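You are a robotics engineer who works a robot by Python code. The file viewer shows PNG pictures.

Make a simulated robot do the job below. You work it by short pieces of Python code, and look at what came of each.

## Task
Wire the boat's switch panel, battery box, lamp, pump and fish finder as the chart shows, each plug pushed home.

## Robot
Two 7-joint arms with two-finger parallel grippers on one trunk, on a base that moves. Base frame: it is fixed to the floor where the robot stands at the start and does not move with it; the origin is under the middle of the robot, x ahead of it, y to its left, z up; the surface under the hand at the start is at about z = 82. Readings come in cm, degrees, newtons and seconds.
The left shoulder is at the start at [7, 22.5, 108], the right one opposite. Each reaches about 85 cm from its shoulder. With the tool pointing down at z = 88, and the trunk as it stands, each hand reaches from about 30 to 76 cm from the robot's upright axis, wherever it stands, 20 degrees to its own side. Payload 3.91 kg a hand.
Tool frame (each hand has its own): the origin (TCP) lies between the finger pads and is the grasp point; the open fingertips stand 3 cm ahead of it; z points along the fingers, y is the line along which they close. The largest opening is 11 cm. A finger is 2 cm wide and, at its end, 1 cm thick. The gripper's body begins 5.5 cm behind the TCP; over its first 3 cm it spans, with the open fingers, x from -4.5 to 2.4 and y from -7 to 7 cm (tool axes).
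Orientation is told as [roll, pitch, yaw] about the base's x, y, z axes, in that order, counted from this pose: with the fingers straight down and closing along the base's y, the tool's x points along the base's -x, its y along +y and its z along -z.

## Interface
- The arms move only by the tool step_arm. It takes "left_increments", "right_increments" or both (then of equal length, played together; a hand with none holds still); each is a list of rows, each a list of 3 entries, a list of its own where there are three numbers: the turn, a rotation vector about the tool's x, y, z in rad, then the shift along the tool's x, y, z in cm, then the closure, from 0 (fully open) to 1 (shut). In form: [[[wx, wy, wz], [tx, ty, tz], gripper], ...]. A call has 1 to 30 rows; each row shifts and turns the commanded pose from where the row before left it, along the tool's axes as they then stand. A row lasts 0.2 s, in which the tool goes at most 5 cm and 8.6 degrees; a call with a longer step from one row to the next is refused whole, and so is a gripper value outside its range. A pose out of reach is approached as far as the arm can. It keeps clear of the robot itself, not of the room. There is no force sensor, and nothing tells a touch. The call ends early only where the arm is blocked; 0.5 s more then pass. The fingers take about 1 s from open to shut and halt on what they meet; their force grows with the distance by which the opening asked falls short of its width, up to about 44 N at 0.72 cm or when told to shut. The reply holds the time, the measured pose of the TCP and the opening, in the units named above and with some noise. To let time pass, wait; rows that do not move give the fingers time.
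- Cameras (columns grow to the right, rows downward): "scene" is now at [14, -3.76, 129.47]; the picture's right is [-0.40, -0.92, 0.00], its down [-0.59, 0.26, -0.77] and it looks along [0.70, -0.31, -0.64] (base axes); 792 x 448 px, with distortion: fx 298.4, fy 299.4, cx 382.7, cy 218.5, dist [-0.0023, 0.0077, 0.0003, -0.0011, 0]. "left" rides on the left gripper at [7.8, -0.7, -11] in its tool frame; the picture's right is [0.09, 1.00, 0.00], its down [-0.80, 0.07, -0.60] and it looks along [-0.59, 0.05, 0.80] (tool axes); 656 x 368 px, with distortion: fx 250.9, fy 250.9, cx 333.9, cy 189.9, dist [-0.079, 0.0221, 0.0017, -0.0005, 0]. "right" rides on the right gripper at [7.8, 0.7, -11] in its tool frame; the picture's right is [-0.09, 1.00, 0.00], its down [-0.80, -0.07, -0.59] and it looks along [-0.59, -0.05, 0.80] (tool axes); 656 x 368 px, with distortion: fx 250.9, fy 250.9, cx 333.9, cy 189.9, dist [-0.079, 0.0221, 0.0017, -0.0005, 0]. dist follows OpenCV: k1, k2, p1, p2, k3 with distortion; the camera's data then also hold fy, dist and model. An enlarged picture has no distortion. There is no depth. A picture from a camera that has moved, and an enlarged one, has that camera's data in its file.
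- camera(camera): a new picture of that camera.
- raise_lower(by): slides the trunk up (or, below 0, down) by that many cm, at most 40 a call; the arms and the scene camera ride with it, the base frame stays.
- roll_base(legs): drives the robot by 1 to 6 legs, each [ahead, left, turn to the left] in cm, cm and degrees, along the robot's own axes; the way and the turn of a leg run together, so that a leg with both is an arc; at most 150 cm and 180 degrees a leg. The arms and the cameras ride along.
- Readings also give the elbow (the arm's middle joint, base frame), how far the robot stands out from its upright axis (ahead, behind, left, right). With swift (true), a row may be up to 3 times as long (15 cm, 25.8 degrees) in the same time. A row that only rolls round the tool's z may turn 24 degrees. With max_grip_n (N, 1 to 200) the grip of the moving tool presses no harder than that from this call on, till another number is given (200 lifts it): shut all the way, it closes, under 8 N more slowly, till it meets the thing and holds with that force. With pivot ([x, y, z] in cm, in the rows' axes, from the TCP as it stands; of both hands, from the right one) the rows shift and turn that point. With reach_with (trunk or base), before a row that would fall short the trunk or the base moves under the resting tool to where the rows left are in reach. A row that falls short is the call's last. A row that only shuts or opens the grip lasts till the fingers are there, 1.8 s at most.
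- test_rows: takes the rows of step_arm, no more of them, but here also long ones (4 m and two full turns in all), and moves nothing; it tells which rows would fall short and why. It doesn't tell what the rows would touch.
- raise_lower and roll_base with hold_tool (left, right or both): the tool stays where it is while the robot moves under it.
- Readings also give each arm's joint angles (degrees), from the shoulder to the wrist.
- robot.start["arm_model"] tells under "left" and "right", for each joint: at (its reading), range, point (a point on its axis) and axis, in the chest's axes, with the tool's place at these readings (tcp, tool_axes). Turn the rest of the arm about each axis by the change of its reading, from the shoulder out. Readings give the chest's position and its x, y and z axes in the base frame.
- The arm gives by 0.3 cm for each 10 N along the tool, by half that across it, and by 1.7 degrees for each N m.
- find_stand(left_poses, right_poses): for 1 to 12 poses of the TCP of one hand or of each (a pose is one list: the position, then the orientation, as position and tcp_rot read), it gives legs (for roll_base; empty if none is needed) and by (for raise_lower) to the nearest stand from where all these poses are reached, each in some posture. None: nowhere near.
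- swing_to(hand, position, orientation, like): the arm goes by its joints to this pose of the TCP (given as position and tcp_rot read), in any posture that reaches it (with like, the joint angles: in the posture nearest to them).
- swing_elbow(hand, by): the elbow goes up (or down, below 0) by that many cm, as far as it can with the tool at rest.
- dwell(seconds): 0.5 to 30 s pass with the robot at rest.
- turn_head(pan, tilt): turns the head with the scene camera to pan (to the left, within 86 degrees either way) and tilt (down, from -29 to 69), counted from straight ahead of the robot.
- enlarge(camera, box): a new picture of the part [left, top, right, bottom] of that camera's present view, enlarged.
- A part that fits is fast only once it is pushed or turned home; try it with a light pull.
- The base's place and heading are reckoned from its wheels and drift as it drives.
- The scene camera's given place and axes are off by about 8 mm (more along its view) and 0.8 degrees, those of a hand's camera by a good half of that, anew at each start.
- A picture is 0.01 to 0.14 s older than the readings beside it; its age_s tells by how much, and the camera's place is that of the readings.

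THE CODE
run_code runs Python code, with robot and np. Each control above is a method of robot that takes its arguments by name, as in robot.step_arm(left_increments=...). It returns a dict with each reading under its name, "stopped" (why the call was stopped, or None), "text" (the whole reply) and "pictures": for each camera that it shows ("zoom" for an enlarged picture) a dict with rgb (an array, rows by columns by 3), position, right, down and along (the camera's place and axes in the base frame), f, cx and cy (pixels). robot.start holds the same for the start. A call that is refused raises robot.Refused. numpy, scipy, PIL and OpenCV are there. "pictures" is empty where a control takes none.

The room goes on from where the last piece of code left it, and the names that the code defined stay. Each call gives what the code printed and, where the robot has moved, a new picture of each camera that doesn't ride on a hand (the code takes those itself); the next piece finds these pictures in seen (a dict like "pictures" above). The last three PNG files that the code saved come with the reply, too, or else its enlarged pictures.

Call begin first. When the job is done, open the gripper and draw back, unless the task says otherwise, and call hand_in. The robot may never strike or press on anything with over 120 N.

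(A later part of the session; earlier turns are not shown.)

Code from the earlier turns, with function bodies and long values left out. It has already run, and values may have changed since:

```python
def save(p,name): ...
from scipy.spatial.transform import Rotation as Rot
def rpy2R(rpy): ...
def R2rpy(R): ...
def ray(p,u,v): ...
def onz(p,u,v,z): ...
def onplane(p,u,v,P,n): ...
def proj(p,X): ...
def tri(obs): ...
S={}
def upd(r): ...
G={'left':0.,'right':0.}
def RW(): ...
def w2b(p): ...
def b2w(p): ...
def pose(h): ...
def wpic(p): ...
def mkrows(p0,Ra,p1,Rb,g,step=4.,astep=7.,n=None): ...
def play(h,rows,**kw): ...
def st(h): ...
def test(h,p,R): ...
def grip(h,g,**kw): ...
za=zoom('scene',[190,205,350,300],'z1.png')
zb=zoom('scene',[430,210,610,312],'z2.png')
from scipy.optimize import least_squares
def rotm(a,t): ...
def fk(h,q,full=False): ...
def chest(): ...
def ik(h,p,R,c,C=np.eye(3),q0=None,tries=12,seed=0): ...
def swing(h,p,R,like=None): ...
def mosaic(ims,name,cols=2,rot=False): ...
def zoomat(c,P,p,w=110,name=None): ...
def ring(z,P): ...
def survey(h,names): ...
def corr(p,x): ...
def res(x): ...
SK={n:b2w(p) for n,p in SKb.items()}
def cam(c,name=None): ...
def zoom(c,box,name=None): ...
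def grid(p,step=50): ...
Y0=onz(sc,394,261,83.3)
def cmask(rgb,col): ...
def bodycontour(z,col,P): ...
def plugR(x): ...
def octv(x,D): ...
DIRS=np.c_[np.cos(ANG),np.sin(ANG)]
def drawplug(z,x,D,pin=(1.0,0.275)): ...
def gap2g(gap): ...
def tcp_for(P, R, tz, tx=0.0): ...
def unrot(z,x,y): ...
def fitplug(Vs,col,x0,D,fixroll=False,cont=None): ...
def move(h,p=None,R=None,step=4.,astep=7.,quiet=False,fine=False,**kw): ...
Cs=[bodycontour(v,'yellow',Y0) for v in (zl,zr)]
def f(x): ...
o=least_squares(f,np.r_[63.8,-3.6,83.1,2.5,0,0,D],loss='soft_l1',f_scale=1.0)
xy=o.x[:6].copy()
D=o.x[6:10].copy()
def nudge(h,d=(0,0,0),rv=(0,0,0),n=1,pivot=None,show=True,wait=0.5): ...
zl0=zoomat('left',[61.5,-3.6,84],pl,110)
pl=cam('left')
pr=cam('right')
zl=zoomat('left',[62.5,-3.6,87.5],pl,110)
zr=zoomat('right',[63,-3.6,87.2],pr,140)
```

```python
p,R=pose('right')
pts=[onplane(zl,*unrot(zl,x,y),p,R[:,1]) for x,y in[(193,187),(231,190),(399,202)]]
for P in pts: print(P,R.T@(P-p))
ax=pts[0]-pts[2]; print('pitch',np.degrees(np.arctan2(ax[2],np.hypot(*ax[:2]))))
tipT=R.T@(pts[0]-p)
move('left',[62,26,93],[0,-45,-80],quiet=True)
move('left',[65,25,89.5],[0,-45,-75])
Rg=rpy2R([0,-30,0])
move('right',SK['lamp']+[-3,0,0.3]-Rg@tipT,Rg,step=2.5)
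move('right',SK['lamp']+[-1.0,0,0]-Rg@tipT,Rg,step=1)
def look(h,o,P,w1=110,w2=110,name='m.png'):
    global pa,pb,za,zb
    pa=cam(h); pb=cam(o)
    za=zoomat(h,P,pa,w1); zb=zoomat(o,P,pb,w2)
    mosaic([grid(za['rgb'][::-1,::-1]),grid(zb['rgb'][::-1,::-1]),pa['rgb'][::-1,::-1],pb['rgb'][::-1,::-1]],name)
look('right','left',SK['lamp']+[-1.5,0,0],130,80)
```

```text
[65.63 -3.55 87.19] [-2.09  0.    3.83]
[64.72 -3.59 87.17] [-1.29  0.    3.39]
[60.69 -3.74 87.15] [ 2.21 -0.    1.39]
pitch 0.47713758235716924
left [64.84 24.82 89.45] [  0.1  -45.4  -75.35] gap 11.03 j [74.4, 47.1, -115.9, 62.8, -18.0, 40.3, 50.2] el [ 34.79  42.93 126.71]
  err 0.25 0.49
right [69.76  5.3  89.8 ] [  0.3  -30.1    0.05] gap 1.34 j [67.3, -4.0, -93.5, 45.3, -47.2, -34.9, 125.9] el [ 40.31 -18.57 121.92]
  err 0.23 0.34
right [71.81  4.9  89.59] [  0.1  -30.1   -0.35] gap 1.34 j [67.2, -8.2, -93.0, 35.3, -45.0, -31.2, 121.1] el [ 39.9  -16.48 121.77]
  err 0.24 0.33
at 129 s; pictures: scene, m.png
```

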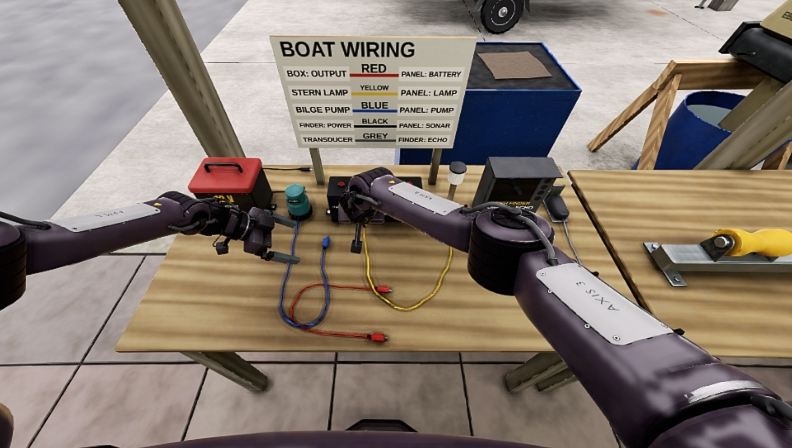

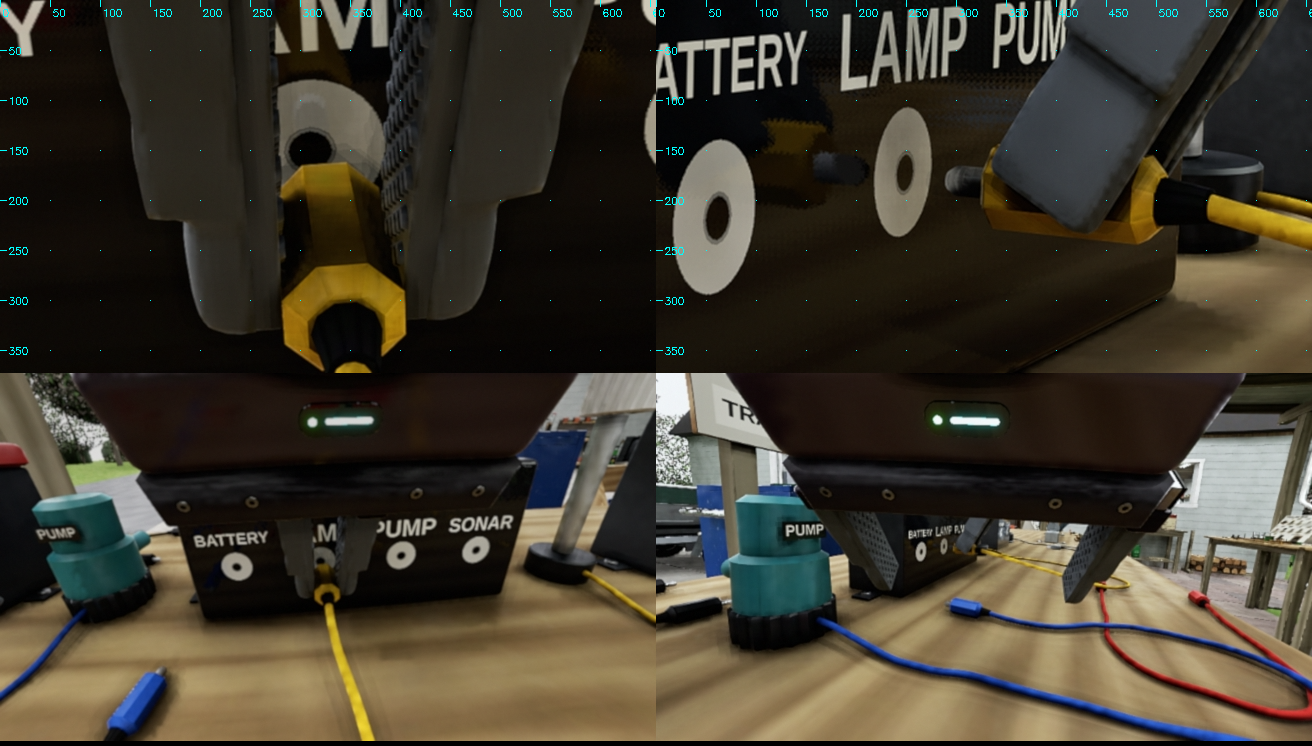

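```python
def anchor(z,xy,P):
    o,r=ray(z,*unrot(z,*xy)); q=dict(z); d=P-o; q['position']=o+(d-r*(d@r)); return q
def fitrel(sock,views,x0=None,show=True):
    P=SK[sock]; vs=[(anchor(z,s,P),pts) for z,s,pts in views]
    def f(x):
        o=[]
        for z,pts in vs:
            for m,xy in pts: o.extend((proj(z,plugR(x)@np.array(m)+x[:3])[0]-unrot(z,*xy))/z['f']*np.linalg.norm(P-z['position']))
        return np.r_[o,x[5]*0.001]
    o=least_squares(f,np.r_[P+[-2,0,0],0,0,0]); x=o.x
    tip=x[:3]+plugR(x)[:,0]*0.95
    print('face-sock',x[:3]-P,'tip-sock',tip-P,'yaw,pitch(down+),roll',x[3:],'rms',np.sqrt(np.mean(o.fun**2)).round(3))
    if show: mosaic([drawplug(z,x,[0.7,2.65,0.28,0.42],(0.8,0.275)) for z,_ in vs],'f.png',rot=True)
    return x
a_,b_,L_=0.7,0.29,2.65
own=[((0,b_,a_),(300,165)),((0,-b_,a_),(347,163)),((-L_,b_,a_),(316,267)),((-L_,-b_,a_),(368,264)),((-L_,a_,b_),(283,298)),((-L_,-a_,b_),(402,293)),((-L_,a_,-b_),(283,343)),((-L_,-a_,-b_),(406,336))]
side=[((0.95,0,0),(289,180)),((-3.95,0,0),(555,208))]
x=fitrel('lamp',[(za,(310,149),own),(zb,(249,173),side)])
```

```text
face-sock [-1.76 -0.07 -0.09] tip-sock [-0.81 -0.06 -0.08] yaw,pitch(down+),roll [ 0.46 -0.94  1.36] rms 0.045
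at 129 s; pictures: f.png
```

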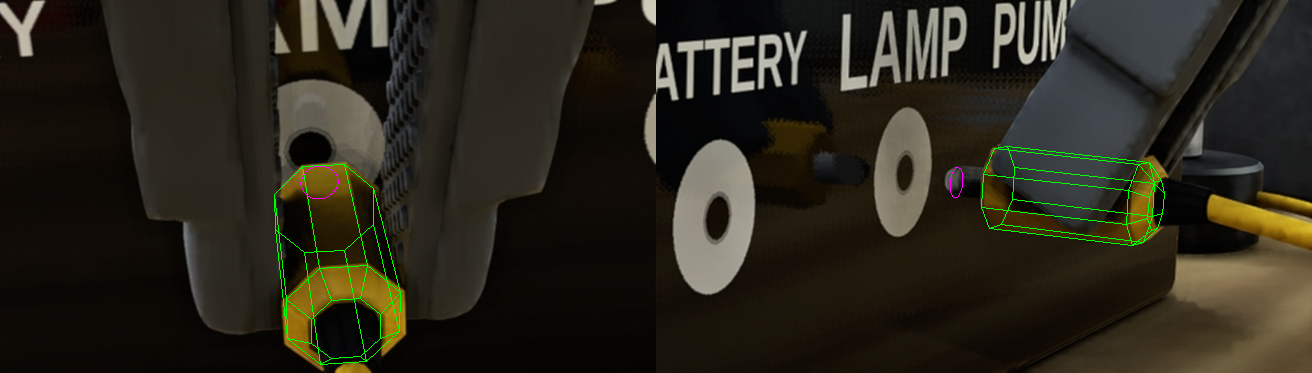

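```python
nudge('right',[0.6,0.06,0.03],n=2)
look('right','left',SK['lamp']+[-1.0,0,0],110,60)
```

```text
right moved [0.76 0.25 0.07] [0. 0. 0.] at [72.57  5.15 89.66] [  0.1  -30.1   -0.35] 1.34
at 131 s; pictures: scene, m.png
```

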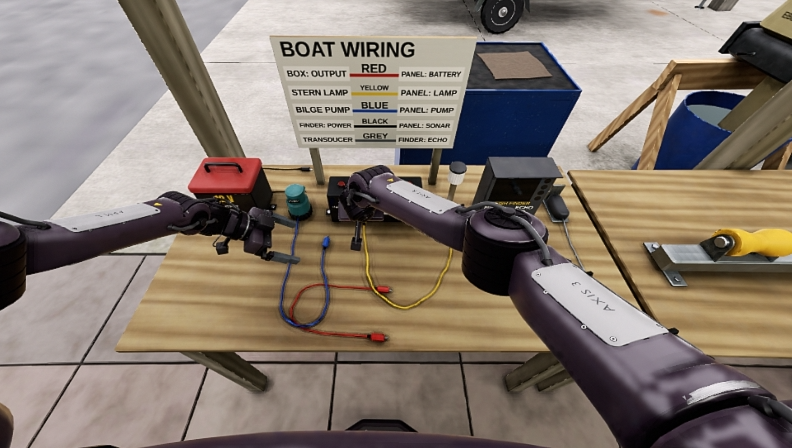

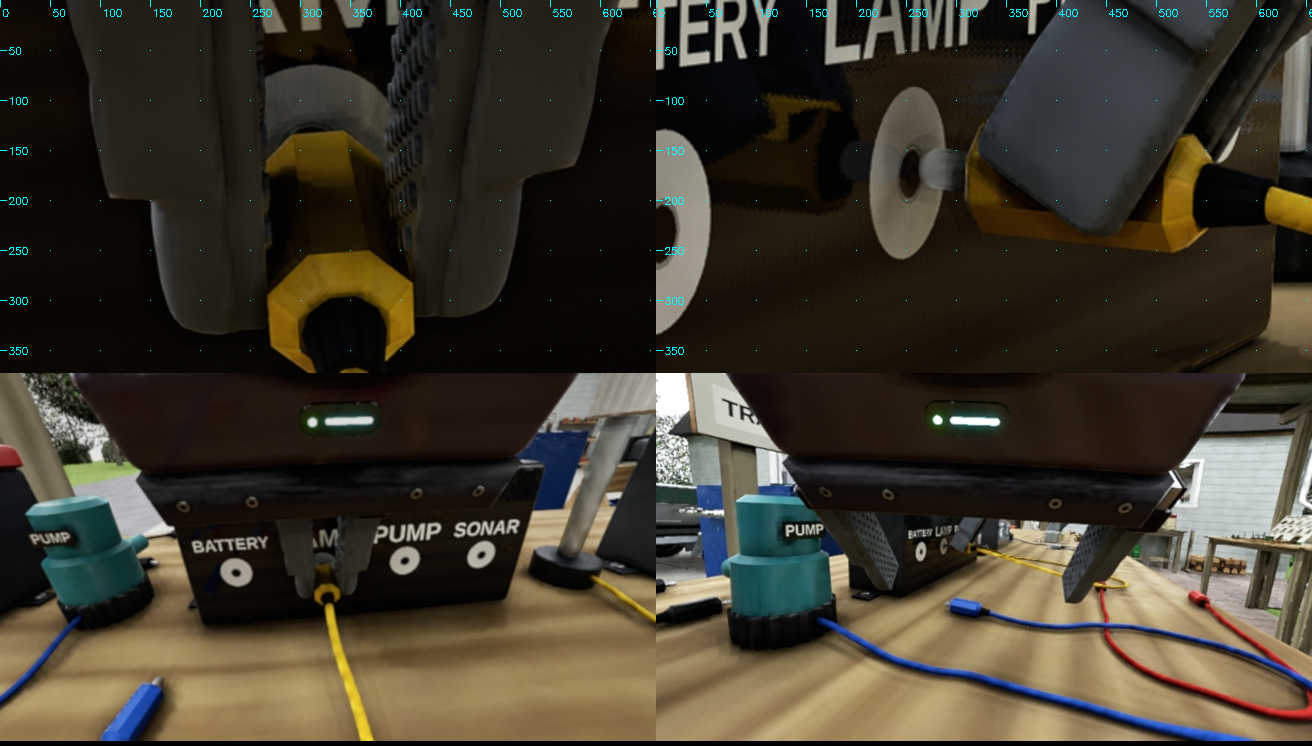

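```python
nudge('right',[0,0,-0.07])
nudge('right',[0.6,0,0],n=3)
look('right','left',SK['lamp']+[-1.0,0,0],110,60)
```

```text
right moved [-0.2   0.03 -0.02] [0. 0. 0.] at [72.37  5.18 89.64] [  0.1  -30.1   -0.35] 1.34
right moved [ 0.63 -0.12 -0.1 ] [0.  0.2 0. ] at [73.    5.07 89.54] [  0.1  -29.9   -0.35] 1.34
at 133 s; pictures: scene, m.png
```

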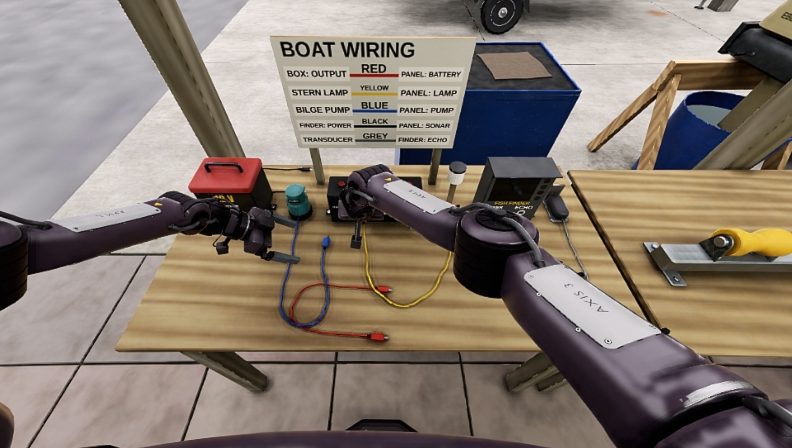

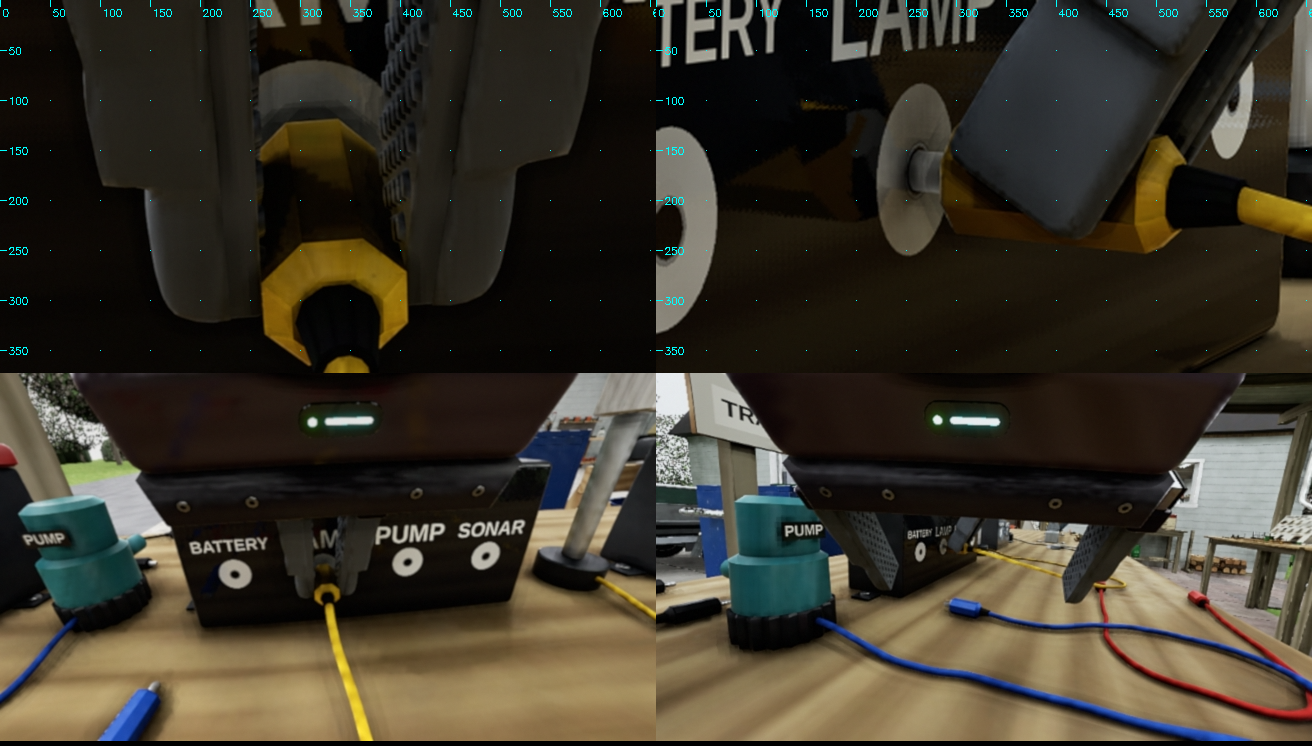

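```python
ims=[]
for d in(0.4,0.3,0.25):
    nudge('right',[d,0,0],n=2)
    ims.append(grid(zoomat('left',SK['lamp']+[-1,0,0],pb,60)['rgb'][::-1,::-1]))
mosaic(ims,'m.png')
```

```text
right moved [ 0.08 -0.    0.06] [-0.17  0.1   0.1 ] at [73.08  5.06 89.6 ] [ -0.1  -29.8   -0.15] 1.34
right moved [ 0.26 -0.01 -0.07] [-0.09  0.   -0.05] at [73.33  5.05 89.53] [ -0.2  -29.8   -0.15] 1.34
right moved [ 0.47 -0.06  0.12] [-0.09  0.1  -0.05] at [73.8   4.99 89.65] [ -0.3  -29.7   -0.15] 1.34
at 136 s; pictures: scene, m.png
```

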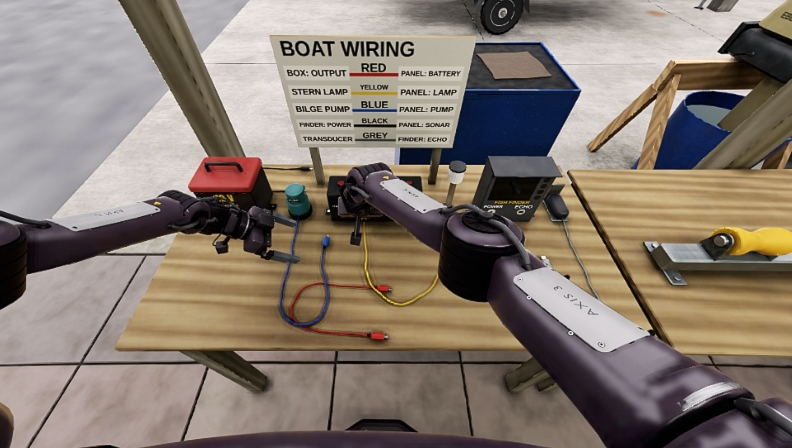

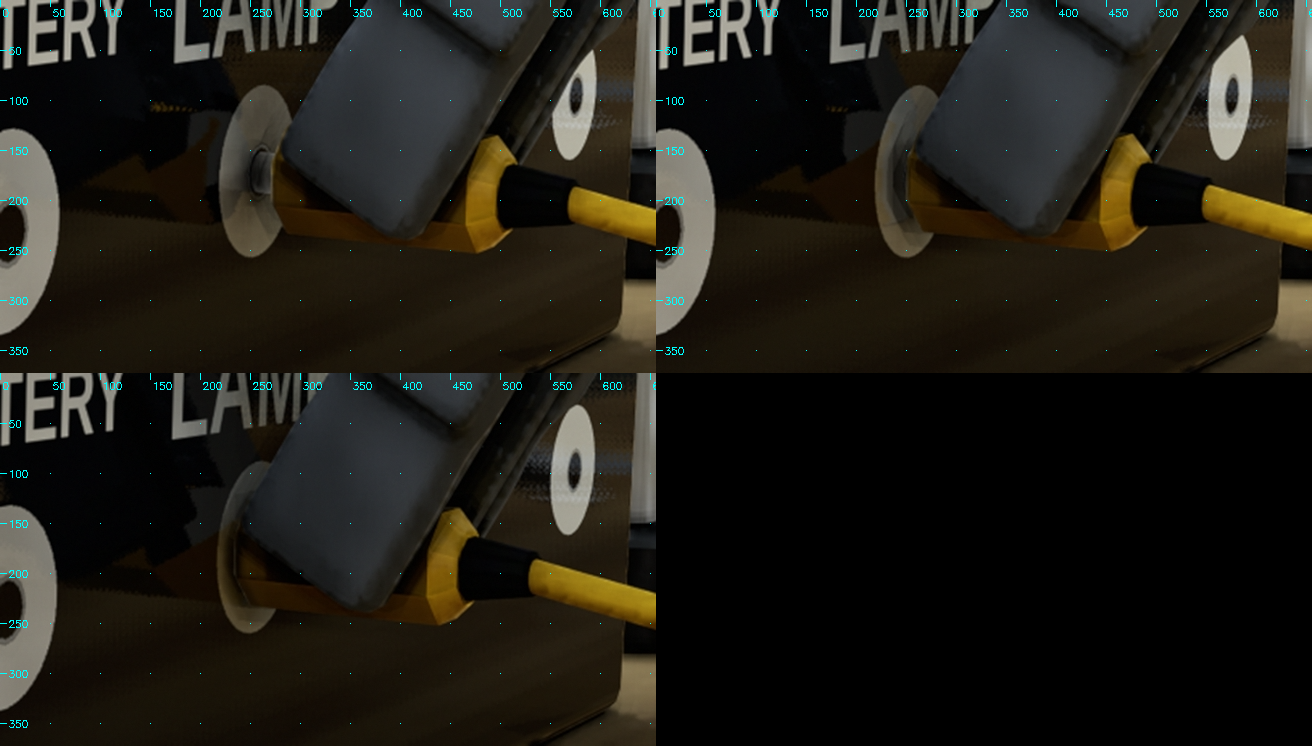

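```python
box=None
def sidezoom(o,P,w=50):
    p=cam(o); z=zoomat(o,P,p,w); u,v=proj(z,P)[0]
    return z
ims=[grid(sidezoom('left',SK['lamp']+[-1.3,0,0])['rgb'][::-1,::-1])]
for d in(0.25,0.25):
    nudge('right',[d,0,0],n=2)
    ims.append(grid(sidezoom('left',SK['lamp']+[-1.3,0,0])['rgb'][::-1,::-1]))
mosaic(ims,'m.png')
```

```text
right moved [0.01 0.   0.01] [-0.26  0.3  -0.15] at [73.82  5.   89.66] [ -0.6  -29.4   -0.15] 1.34
right moved [0.03 0.   0.01] [0.  0.3 0.2] at [73.85  5.   89.67] [ -0.6  -29.1    0.05] 1.34
at 139 s; pictures: scene, m.png
```

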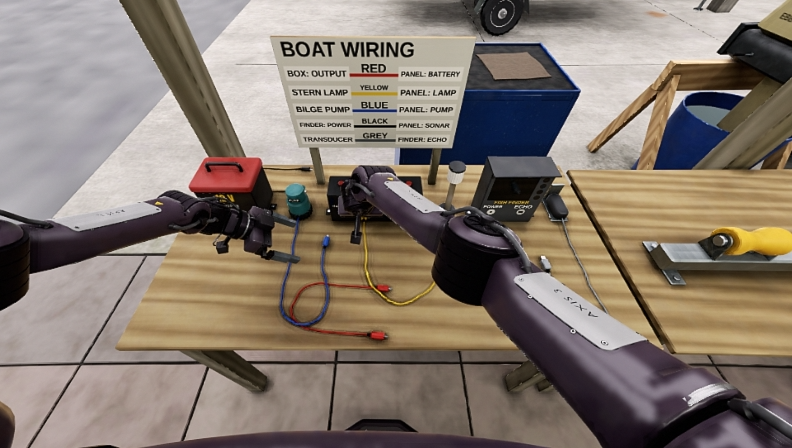

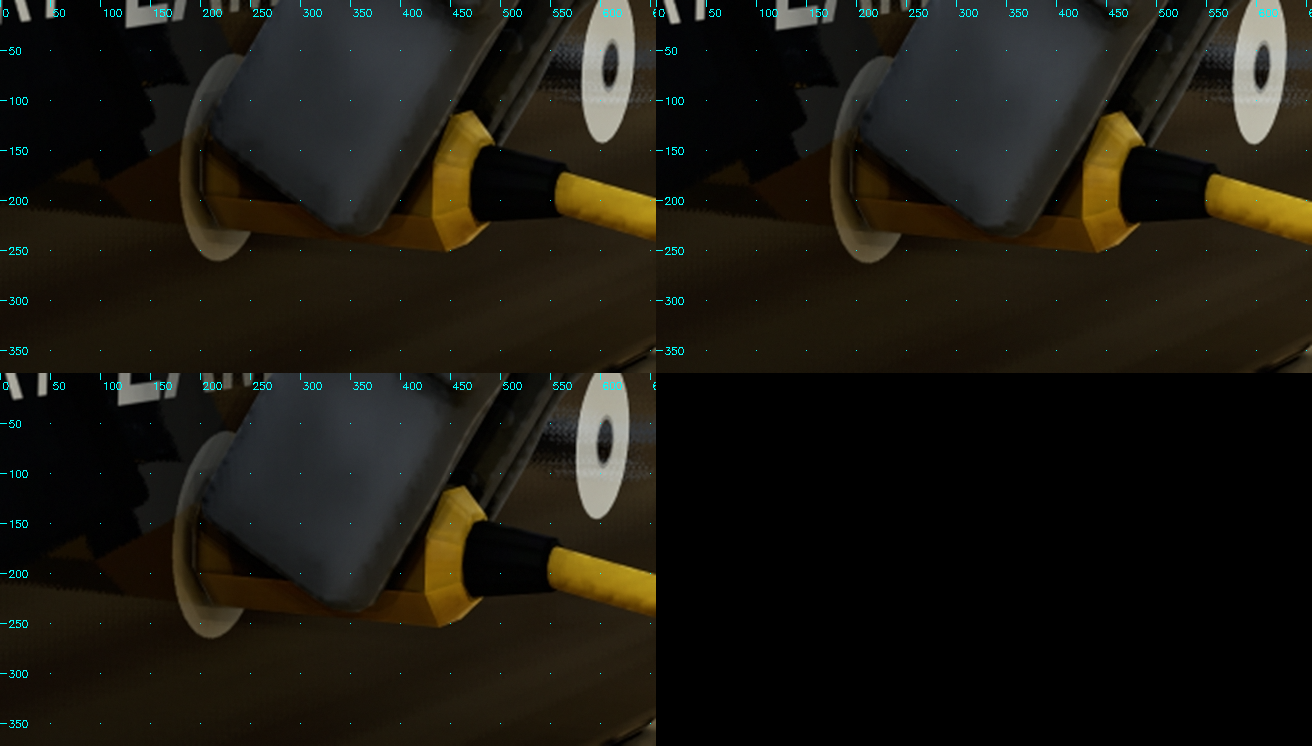

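```python
ims=[]
for d in(-0.6,-0.15,-0.12):
    nudge('right',[d,0,0],n=2)
    ims.append(grid(sidezoom('left',SK['lamp']+[-1.3,0,0])['rgb'][::-1,::-1]))
mosaic(ims,'m.png')
```

```text
right moved [-0.03 -0.02 -0.03] [ 0.26 -0.5   0.05] at [73.81  4.97 89.64] [ -0.3  -29.6   -0.05] 1.34
right moved [-0.01 -0.   -0.02] [ 0.09 -0.3   0.05] at [73.8   4.97 89.62] [ -0.2  -29.9   -0.05] 1.34
right moved [-0.01 -0.   -0.01] [ 0.09 -0.2  -0.05] at [73.78  4.97 89.61] [ -0.1  -30.1   -0.15] 1.34
at 142 s; pictures: scene, m.png
```

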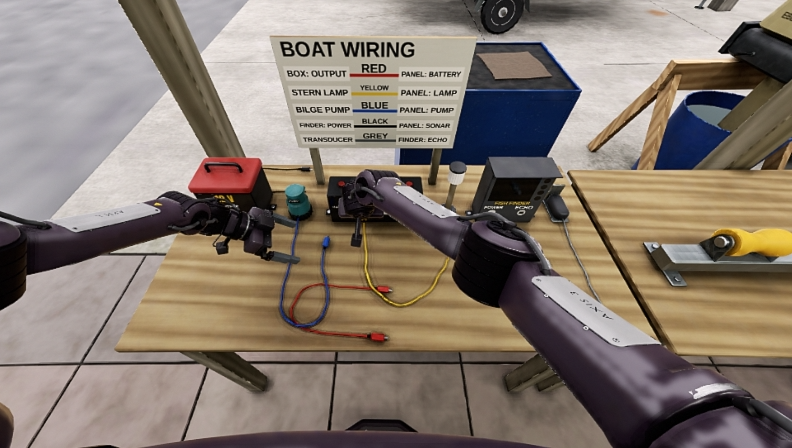

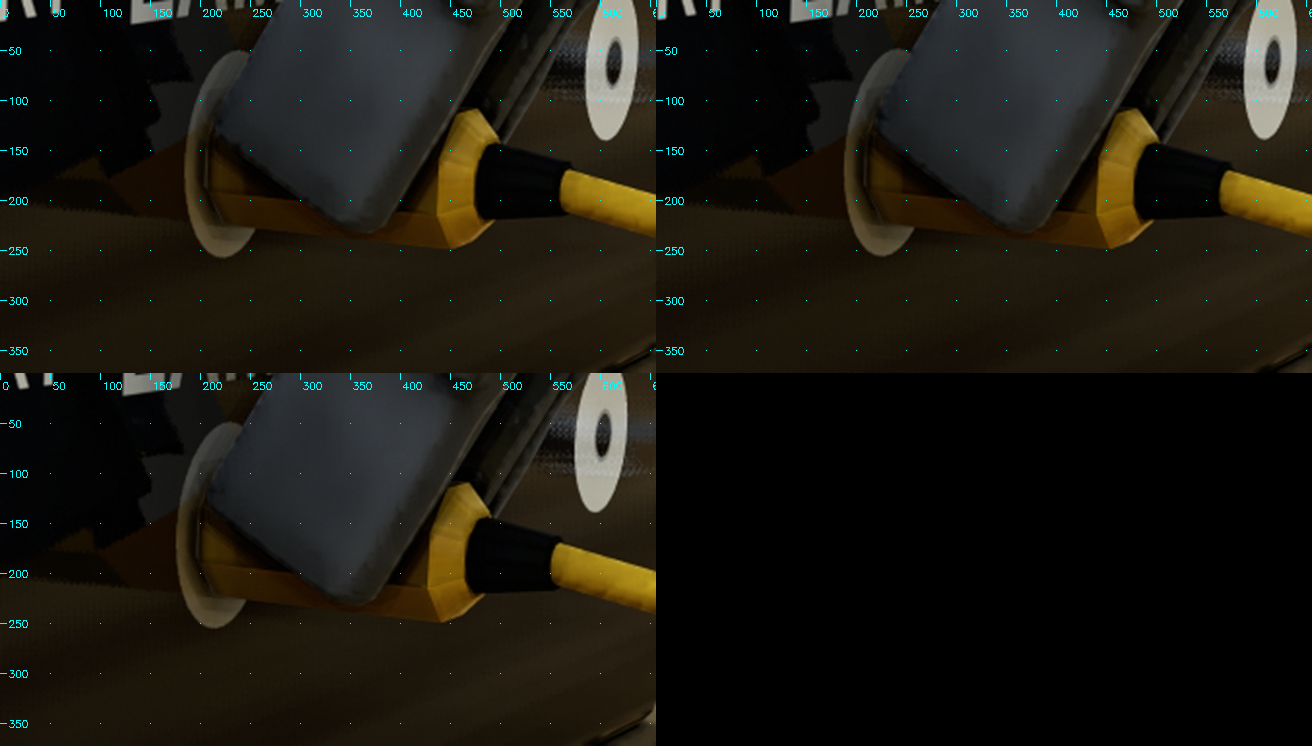

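```python
ims=[]
for d in(-0.12,0.6,-0.35):
    nudge('right',[d,0,0],n=2)
    ims.append(grid(sidezoom('left',SK['lamp']+[-1.3,0,0])['rgb'][::-1,::-1]))
grip('right',gap2g(3.6)); upd(robot.dwell(seconds=0.5))
nudge('right',[-2.5,0,4.5],n=4)
ims.append(grid(sidezoom('left',SK['lamp']+[-1.3,0,0])['rgb'][::-1,::-1]))
mosaic(ims,'m.png')
```

```text
right moved [-0.01 -0.01 -0.01] [-0.  -0.3  0.1] at [73.78  4.96 89.6 ] [ -0.1  -30.4   -0.05] 1.34
right moved [0.03 0.01 0.04] [-0.17  0.9   0.1 ] at [73.81  4.97 89.64] [ -0.3  -29.5    0.15] 1.34
right moved [-0.01 -0.   -0.02] [ 0.17 -0.4  -0.2 ] at [73.8   4.97 89.62] [ -0.1  -29.9   -0.15] 1.34
right gap 3.56
right moved [-2.44 -0.06  4.43] [-0.  -0.1 -0.1] at [71.22  5.01 94.04] [ -0.2  -30.    -0.15] 3.56
at 149 s; pictures: scene, m.png
```

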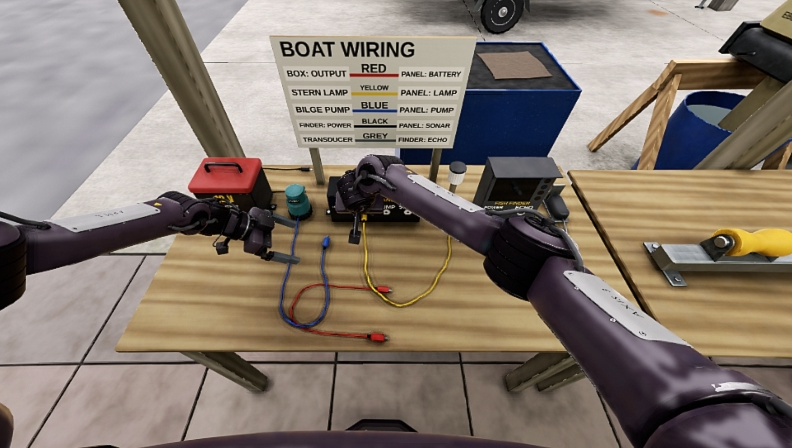

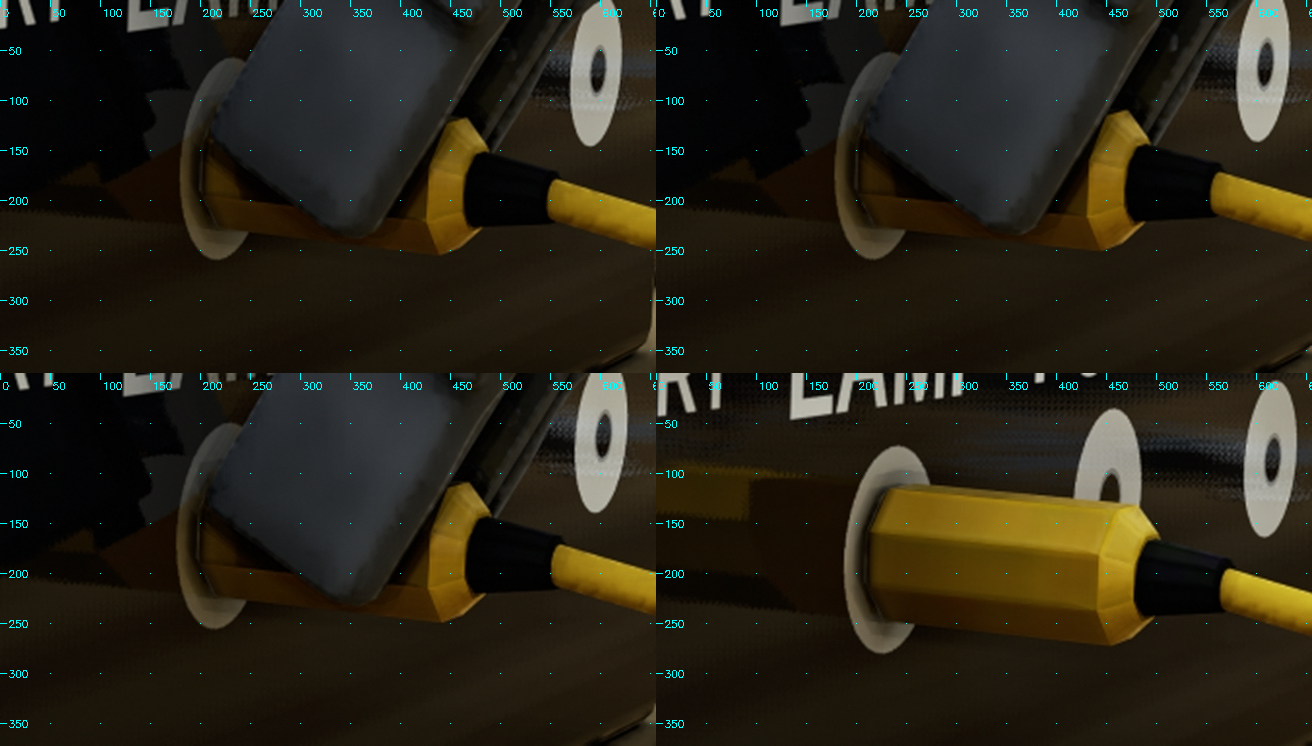

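```python
TIP=np.array([-2.09,0,3.83])
move('right',[64,-8,98],[0,-35,20],quiet=True)
move('right',[63,-14,96],[0,-45,80],quiet=True)
move('left',[63,20,96],[0,-30,-50],quiet=True)
sc=cam('scene'); B0=onz(sc,326,241,83.1); print(B0)
grip('left',gap2g(4.5))
move('left',[B0[0]-1,B0[1],92],[0,-10,-5],quiet=True)
D=np.array([0.72,2.65,0.28,0.45])
def locate(h,col,P,yaw,z0=83.05,w=130):
    p=cam(h); z=zoomat(h,P,p,w); c=bodycontour(z,col,None)
    def f(x): return (proj(z,octv(np.r_[x[0],x[1],z0,x[2],0,0],D))@DIRS.T).max(0)-(c@DIRS.T).max(0)-0.5
    Pc=onz(z,*c.mean(0),z0)+1.4*np.array([np.cos(np.radians(yaw)),np.sin(np.radians(yaw)),0])
    o=least_squares(f,[Pc[0],Pc[1],yaw],loss='soft_l1'); x=np.r_[o.x[:2],z0,o.x[2],0,0]
    print(col,x,'res',np.median(abs(o.fun)).round(2)); return x,drawplug(z,x,D),p
xb,im,p=locate('left','blue',B0,-5)
mosaic([im,p],'m.png',rot=True)
```

```text
[70.9  15.76 83.1 ]
left gap 4.55
blue [70.33 15.88 83.05 -7.22  0.    0.  ] res 7.33
at 160 s; pictures: scene, m.png
```

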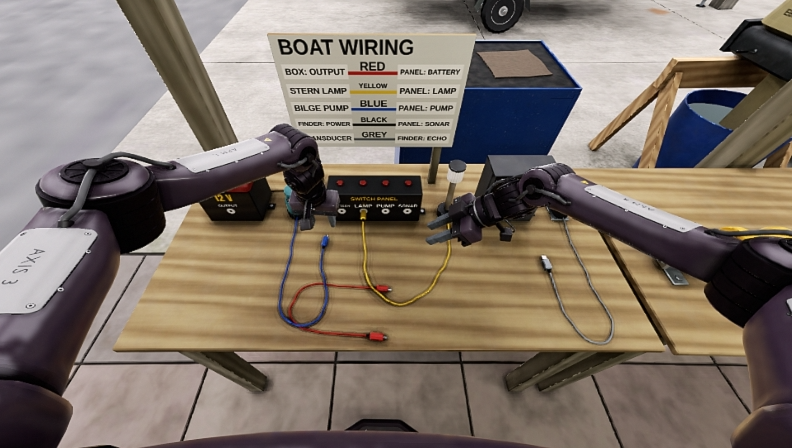

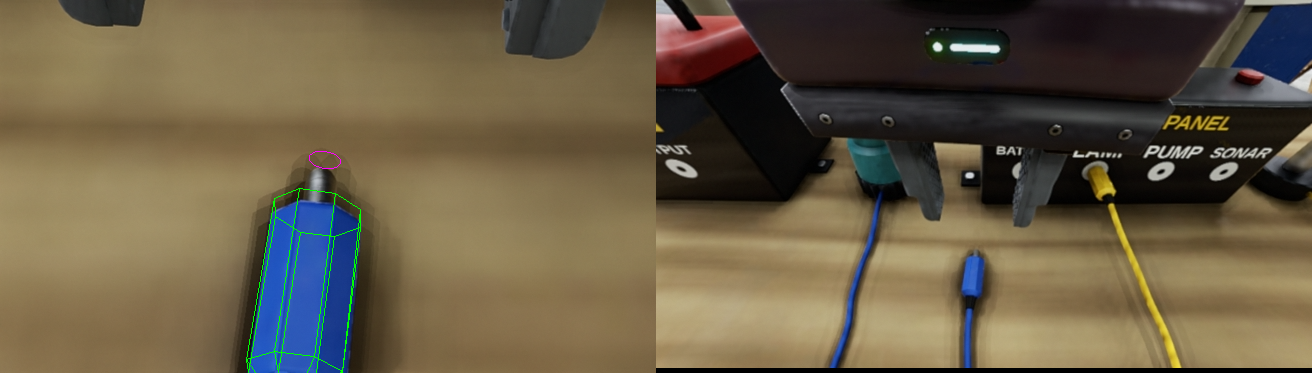

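```python
xb,im,p=locate('left','blue',xb[:3]+[-1.8,0.2,0],-5)
def grasp_pose(x,tilt=30,dz=0.,back=2.88):
    yaw=x[3]; d=np.array([np.cos(np.radians(yaw)),np.sin(np.radians(yaw)),0])
    R=rpy2R([0,-tilt,yaw])
    # lowest finger corner (tool 0.85,0,2.95) goes 2.35 behind the plug face, 0.55 under its axis
    c=x[:3]-d*2.35+[0,0,-0.55+dz]
    return c-R@np.array([0.85,0,2.95]),R
pg,Rg=grasp_pose(xb); print(pg)
move('left',pg+[0,0,2.5],Rg)
move('right',[64,-7,90],[0,-45,82])
move('left',pg+[0,0,0.8],Rg)
look('left','right',xb[:3]+[-1.5,0,0.5],140,100)
```

```text
blue [70.11 15.9  83.05 -5.98  0.    0.  ] res 1.16
[67.04 16.22 85.48]
left [67.12 16.32 87.95] [ -0.2  -30.2   -6.15] gap 4.55 j [74.2, 35.5, -108.7, 80.4, -34.5, -26.1, 121.7] el [ 37.94  38.18 125.54]
  err 0.13 0.38
right [63.77 -7.11 89.98] [  0.2  -44.8   81.85] gap 3.56 j [63.1, 31.5, -88.6, 63.7, -41.3, 21.8, 37.9] el [ 36.34 -36.66 121.03]
  err 0.26 0.25
left [67.17 16.27 86.29] [ -0.3  -30.1   -5.45] gap 4.55 j [72.2, 33.9, -108.7, 77.4, -32.9, -25.9, 121.0] el [ 38.22  37.26 124.75]
  err 0.14 0.47
at 166 s; pictures: scene, m.png
```

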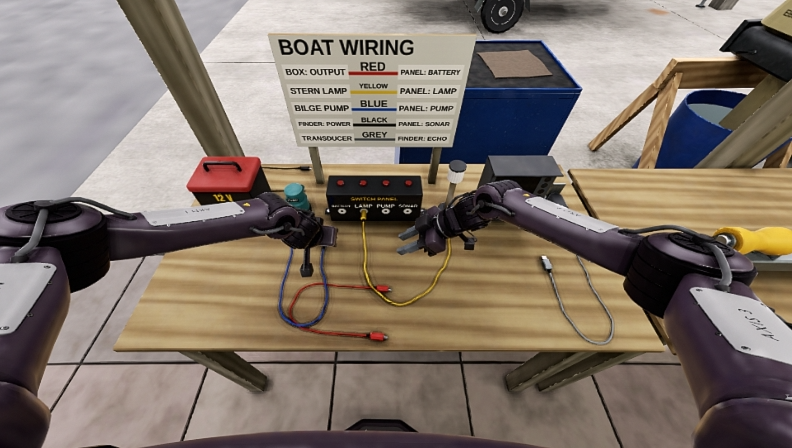

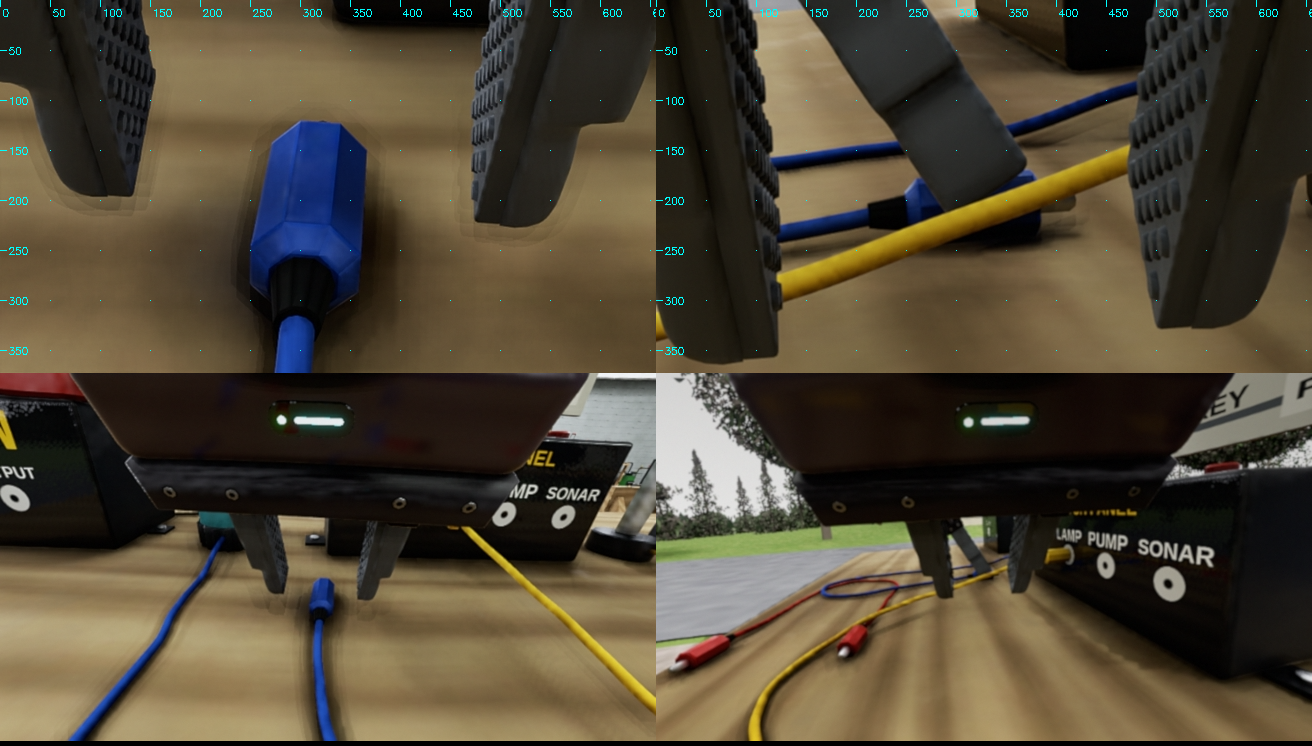

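```python
nudge('left',[-0.1,0,-0.85],n=2)
grip('left',1.0); upd(robot.dwell(seconds=0.5)); st('left')
z0=sidezoom('right',xb[:3]+[-1.5,0,0.5],90)
nudge('left',[-1,0,3.5],n=3)
p,R=pose('left')
look('left','right',p+R@np.array([0,0,2.7]),140,90)
mosaic([grid(za['rgb'][::-1,::-1]),grid(zb['rgb'][::-1,::-1]),z0['rgb'][::-1,::-1]],'m.png')
```

```text
left moved [-0.28  0.01 -0.84] [ 0.09 -0.01 -0.05] at [66.89 16.28 85.45] [ -0.2  -30.1   -5.55] 4.55
left gap 1.34
left [66.92 16.3  85.45] [ -0.3  -29.8   -5.55] gap 1.34 j [72.6, 33.0, -111.0, 76.5, -31.5, -25.1, 122.0] el [ 38.41  37.26 124.23]
left moved [-0.95 -0.16  3.57] [0. 0. 0.] at [65.97 16.13 89.02] [ -0.3  -29.8   -5.55] 1.34
at 170 s; pictures: scene, m.png
```

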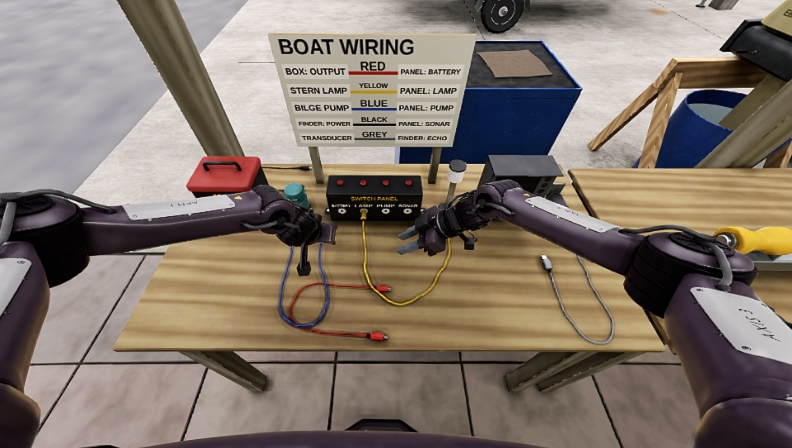

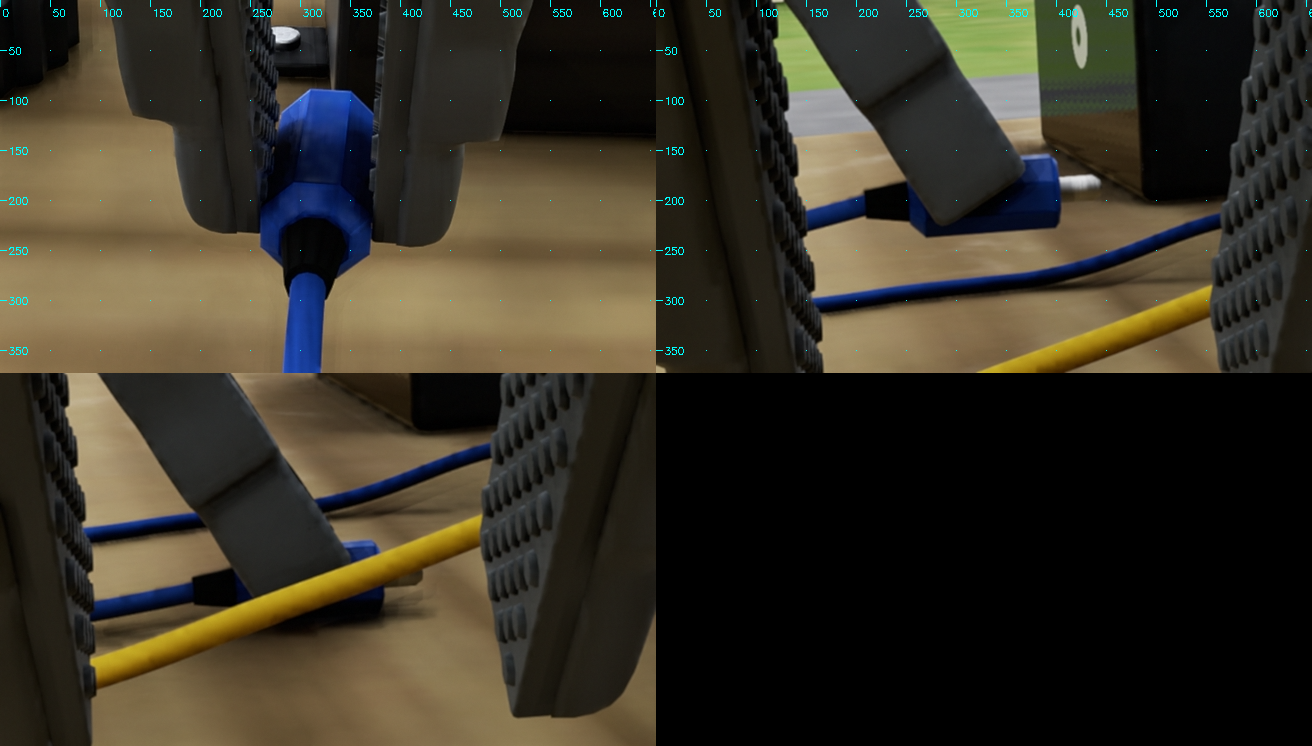

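```python
p,R=pose('left')
pts=[onplane(zb,*unrot(zb,x,y),p,R[:,1]) for x,y in[(445,182),(208,205)]]
for P in pts: print(P,R.T@(P-p))
ax=pts[0]-pts[1]; print('pitch',np.degrees(np.arctan2(ax[2],np.hypot(*ax[:2]))))
tipT=R.T@(pts[0]-p)
move('right',[62,-38,100],[0,-45,70],quiet=True); grip('right',0.)
move('left',[66,12,101],[0,-30,0],step=2.5,quiet=True)
move('left',[67,-12,101],[0,-30,-10],step=2.5,quiet=True)
s_a=cam('scene')
move('left',[68,-3,93],[0,-30,0],step=2.5,quiet=True)
save(s_a,'a.png')
```

```text
[69.82 15.74 86.48] [-2.1   0.    4.12]
[64.9  16.23 86.37] [2.25 0.   1.77]
pitch 1.3320402938924207
right gap 10.99
at 183 s; pictures: scene, a.png
```

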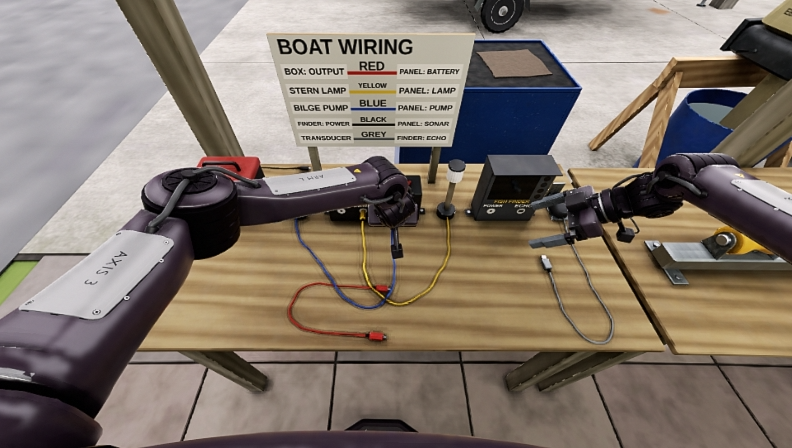

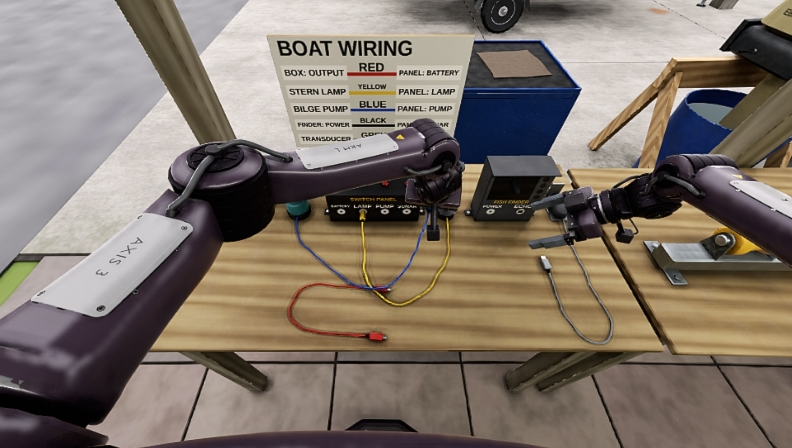

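```python
move('right',[64,-24,94],[0,-45,75],quiet=True)
move('right',[65,-21.5,89.5],[0,-45,75])
Rg=rpy2R([0,-29,0])
move('left',SK['pump']+[-3,0,0.5]-Rg@tipT,Rg,step=2.5,quiet=True)
move('left',SK['pump']+[-0.9,0,0]-Rg@tipT,Rg,step=1)
look('left','right',SK['pump']+[-1.2,0,0],120,70)
```

```text
right [ 65.   -21.73  89.46] [ -0.3  -44.9   74.95] gap 10.99 j [62.0, 43.3, -87.2, 59.3, -42.3, 30.4, 32.3] el [ 32.97 -41.44 122.17]
  err 0.24 0.35
left [71.94 -1.28 89.7 ] [  0.   -29.2   -0.15] gap 1.34 j [74.1, -0.3, -105.6, 46.9, -47.7, -23.3, 135.5] el [ 42.17  20.19 124.41]
  err 0.09 0.25
at 189 s; pictures: scene, m.png
```

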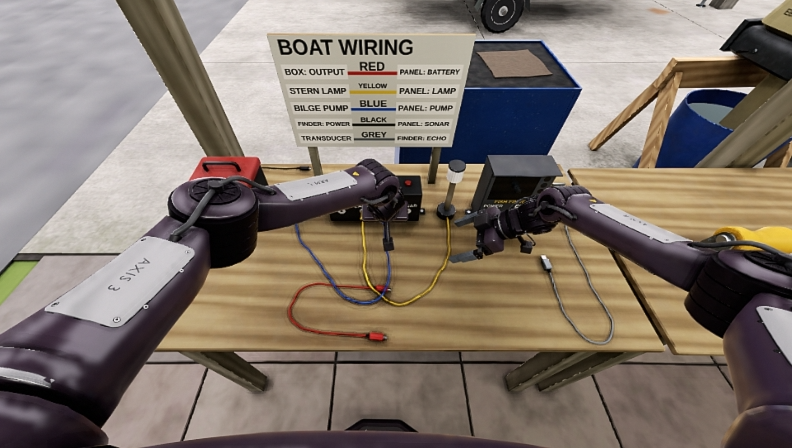

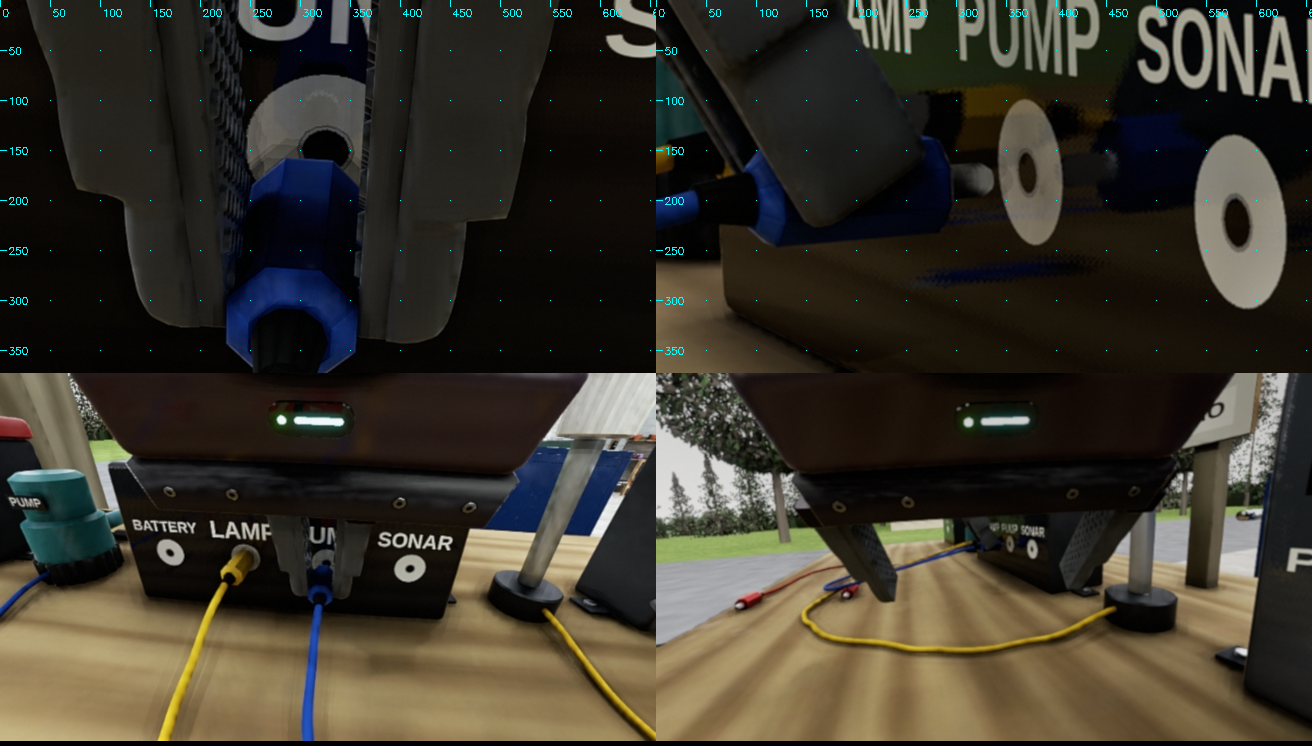

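```python
a_,b_,L_=0.72,0.3,2.75
own=[((0,b_,a_),(283,158)),((0,-b_,a_),(333,160)),((-L_,b_,a_),(268,268)),((-L_,-b_,a_),(322,269)),((-L_,a_,b_),(227,300)),((-L_,-a_,b_),(359,305))]
side=[((0.95,0,0),(337,179)),((-3.95,0,0),(40,207))]
x=fitrel('pump',[(za,(325,151),own),(zb,(372,171),side)],show=False)
tip=x[:3]+plugR(x)[:,0]*0.95-SK['pump']
nudge('left',[0.4,-tip[1],0.04],n=2)
look('left','right',SK['pump']+[-1.0,0,0],110,55)
```

```text
face-sock [-1.52  0.15 -0.07] tip-sock [-0.57  0.15 -0.08] yaw,pitch(down+),roll [ 0.25  0.82 -1.57] rms 0.028
left moved [ 0.29 -0.04  0.15] [ 0.18  0.6  -0.  ] at [72.23 -1.32 89.85] [  0.2  -28.6   -0.25] 1.34
at 191 s; pictures: scene, m.png
```

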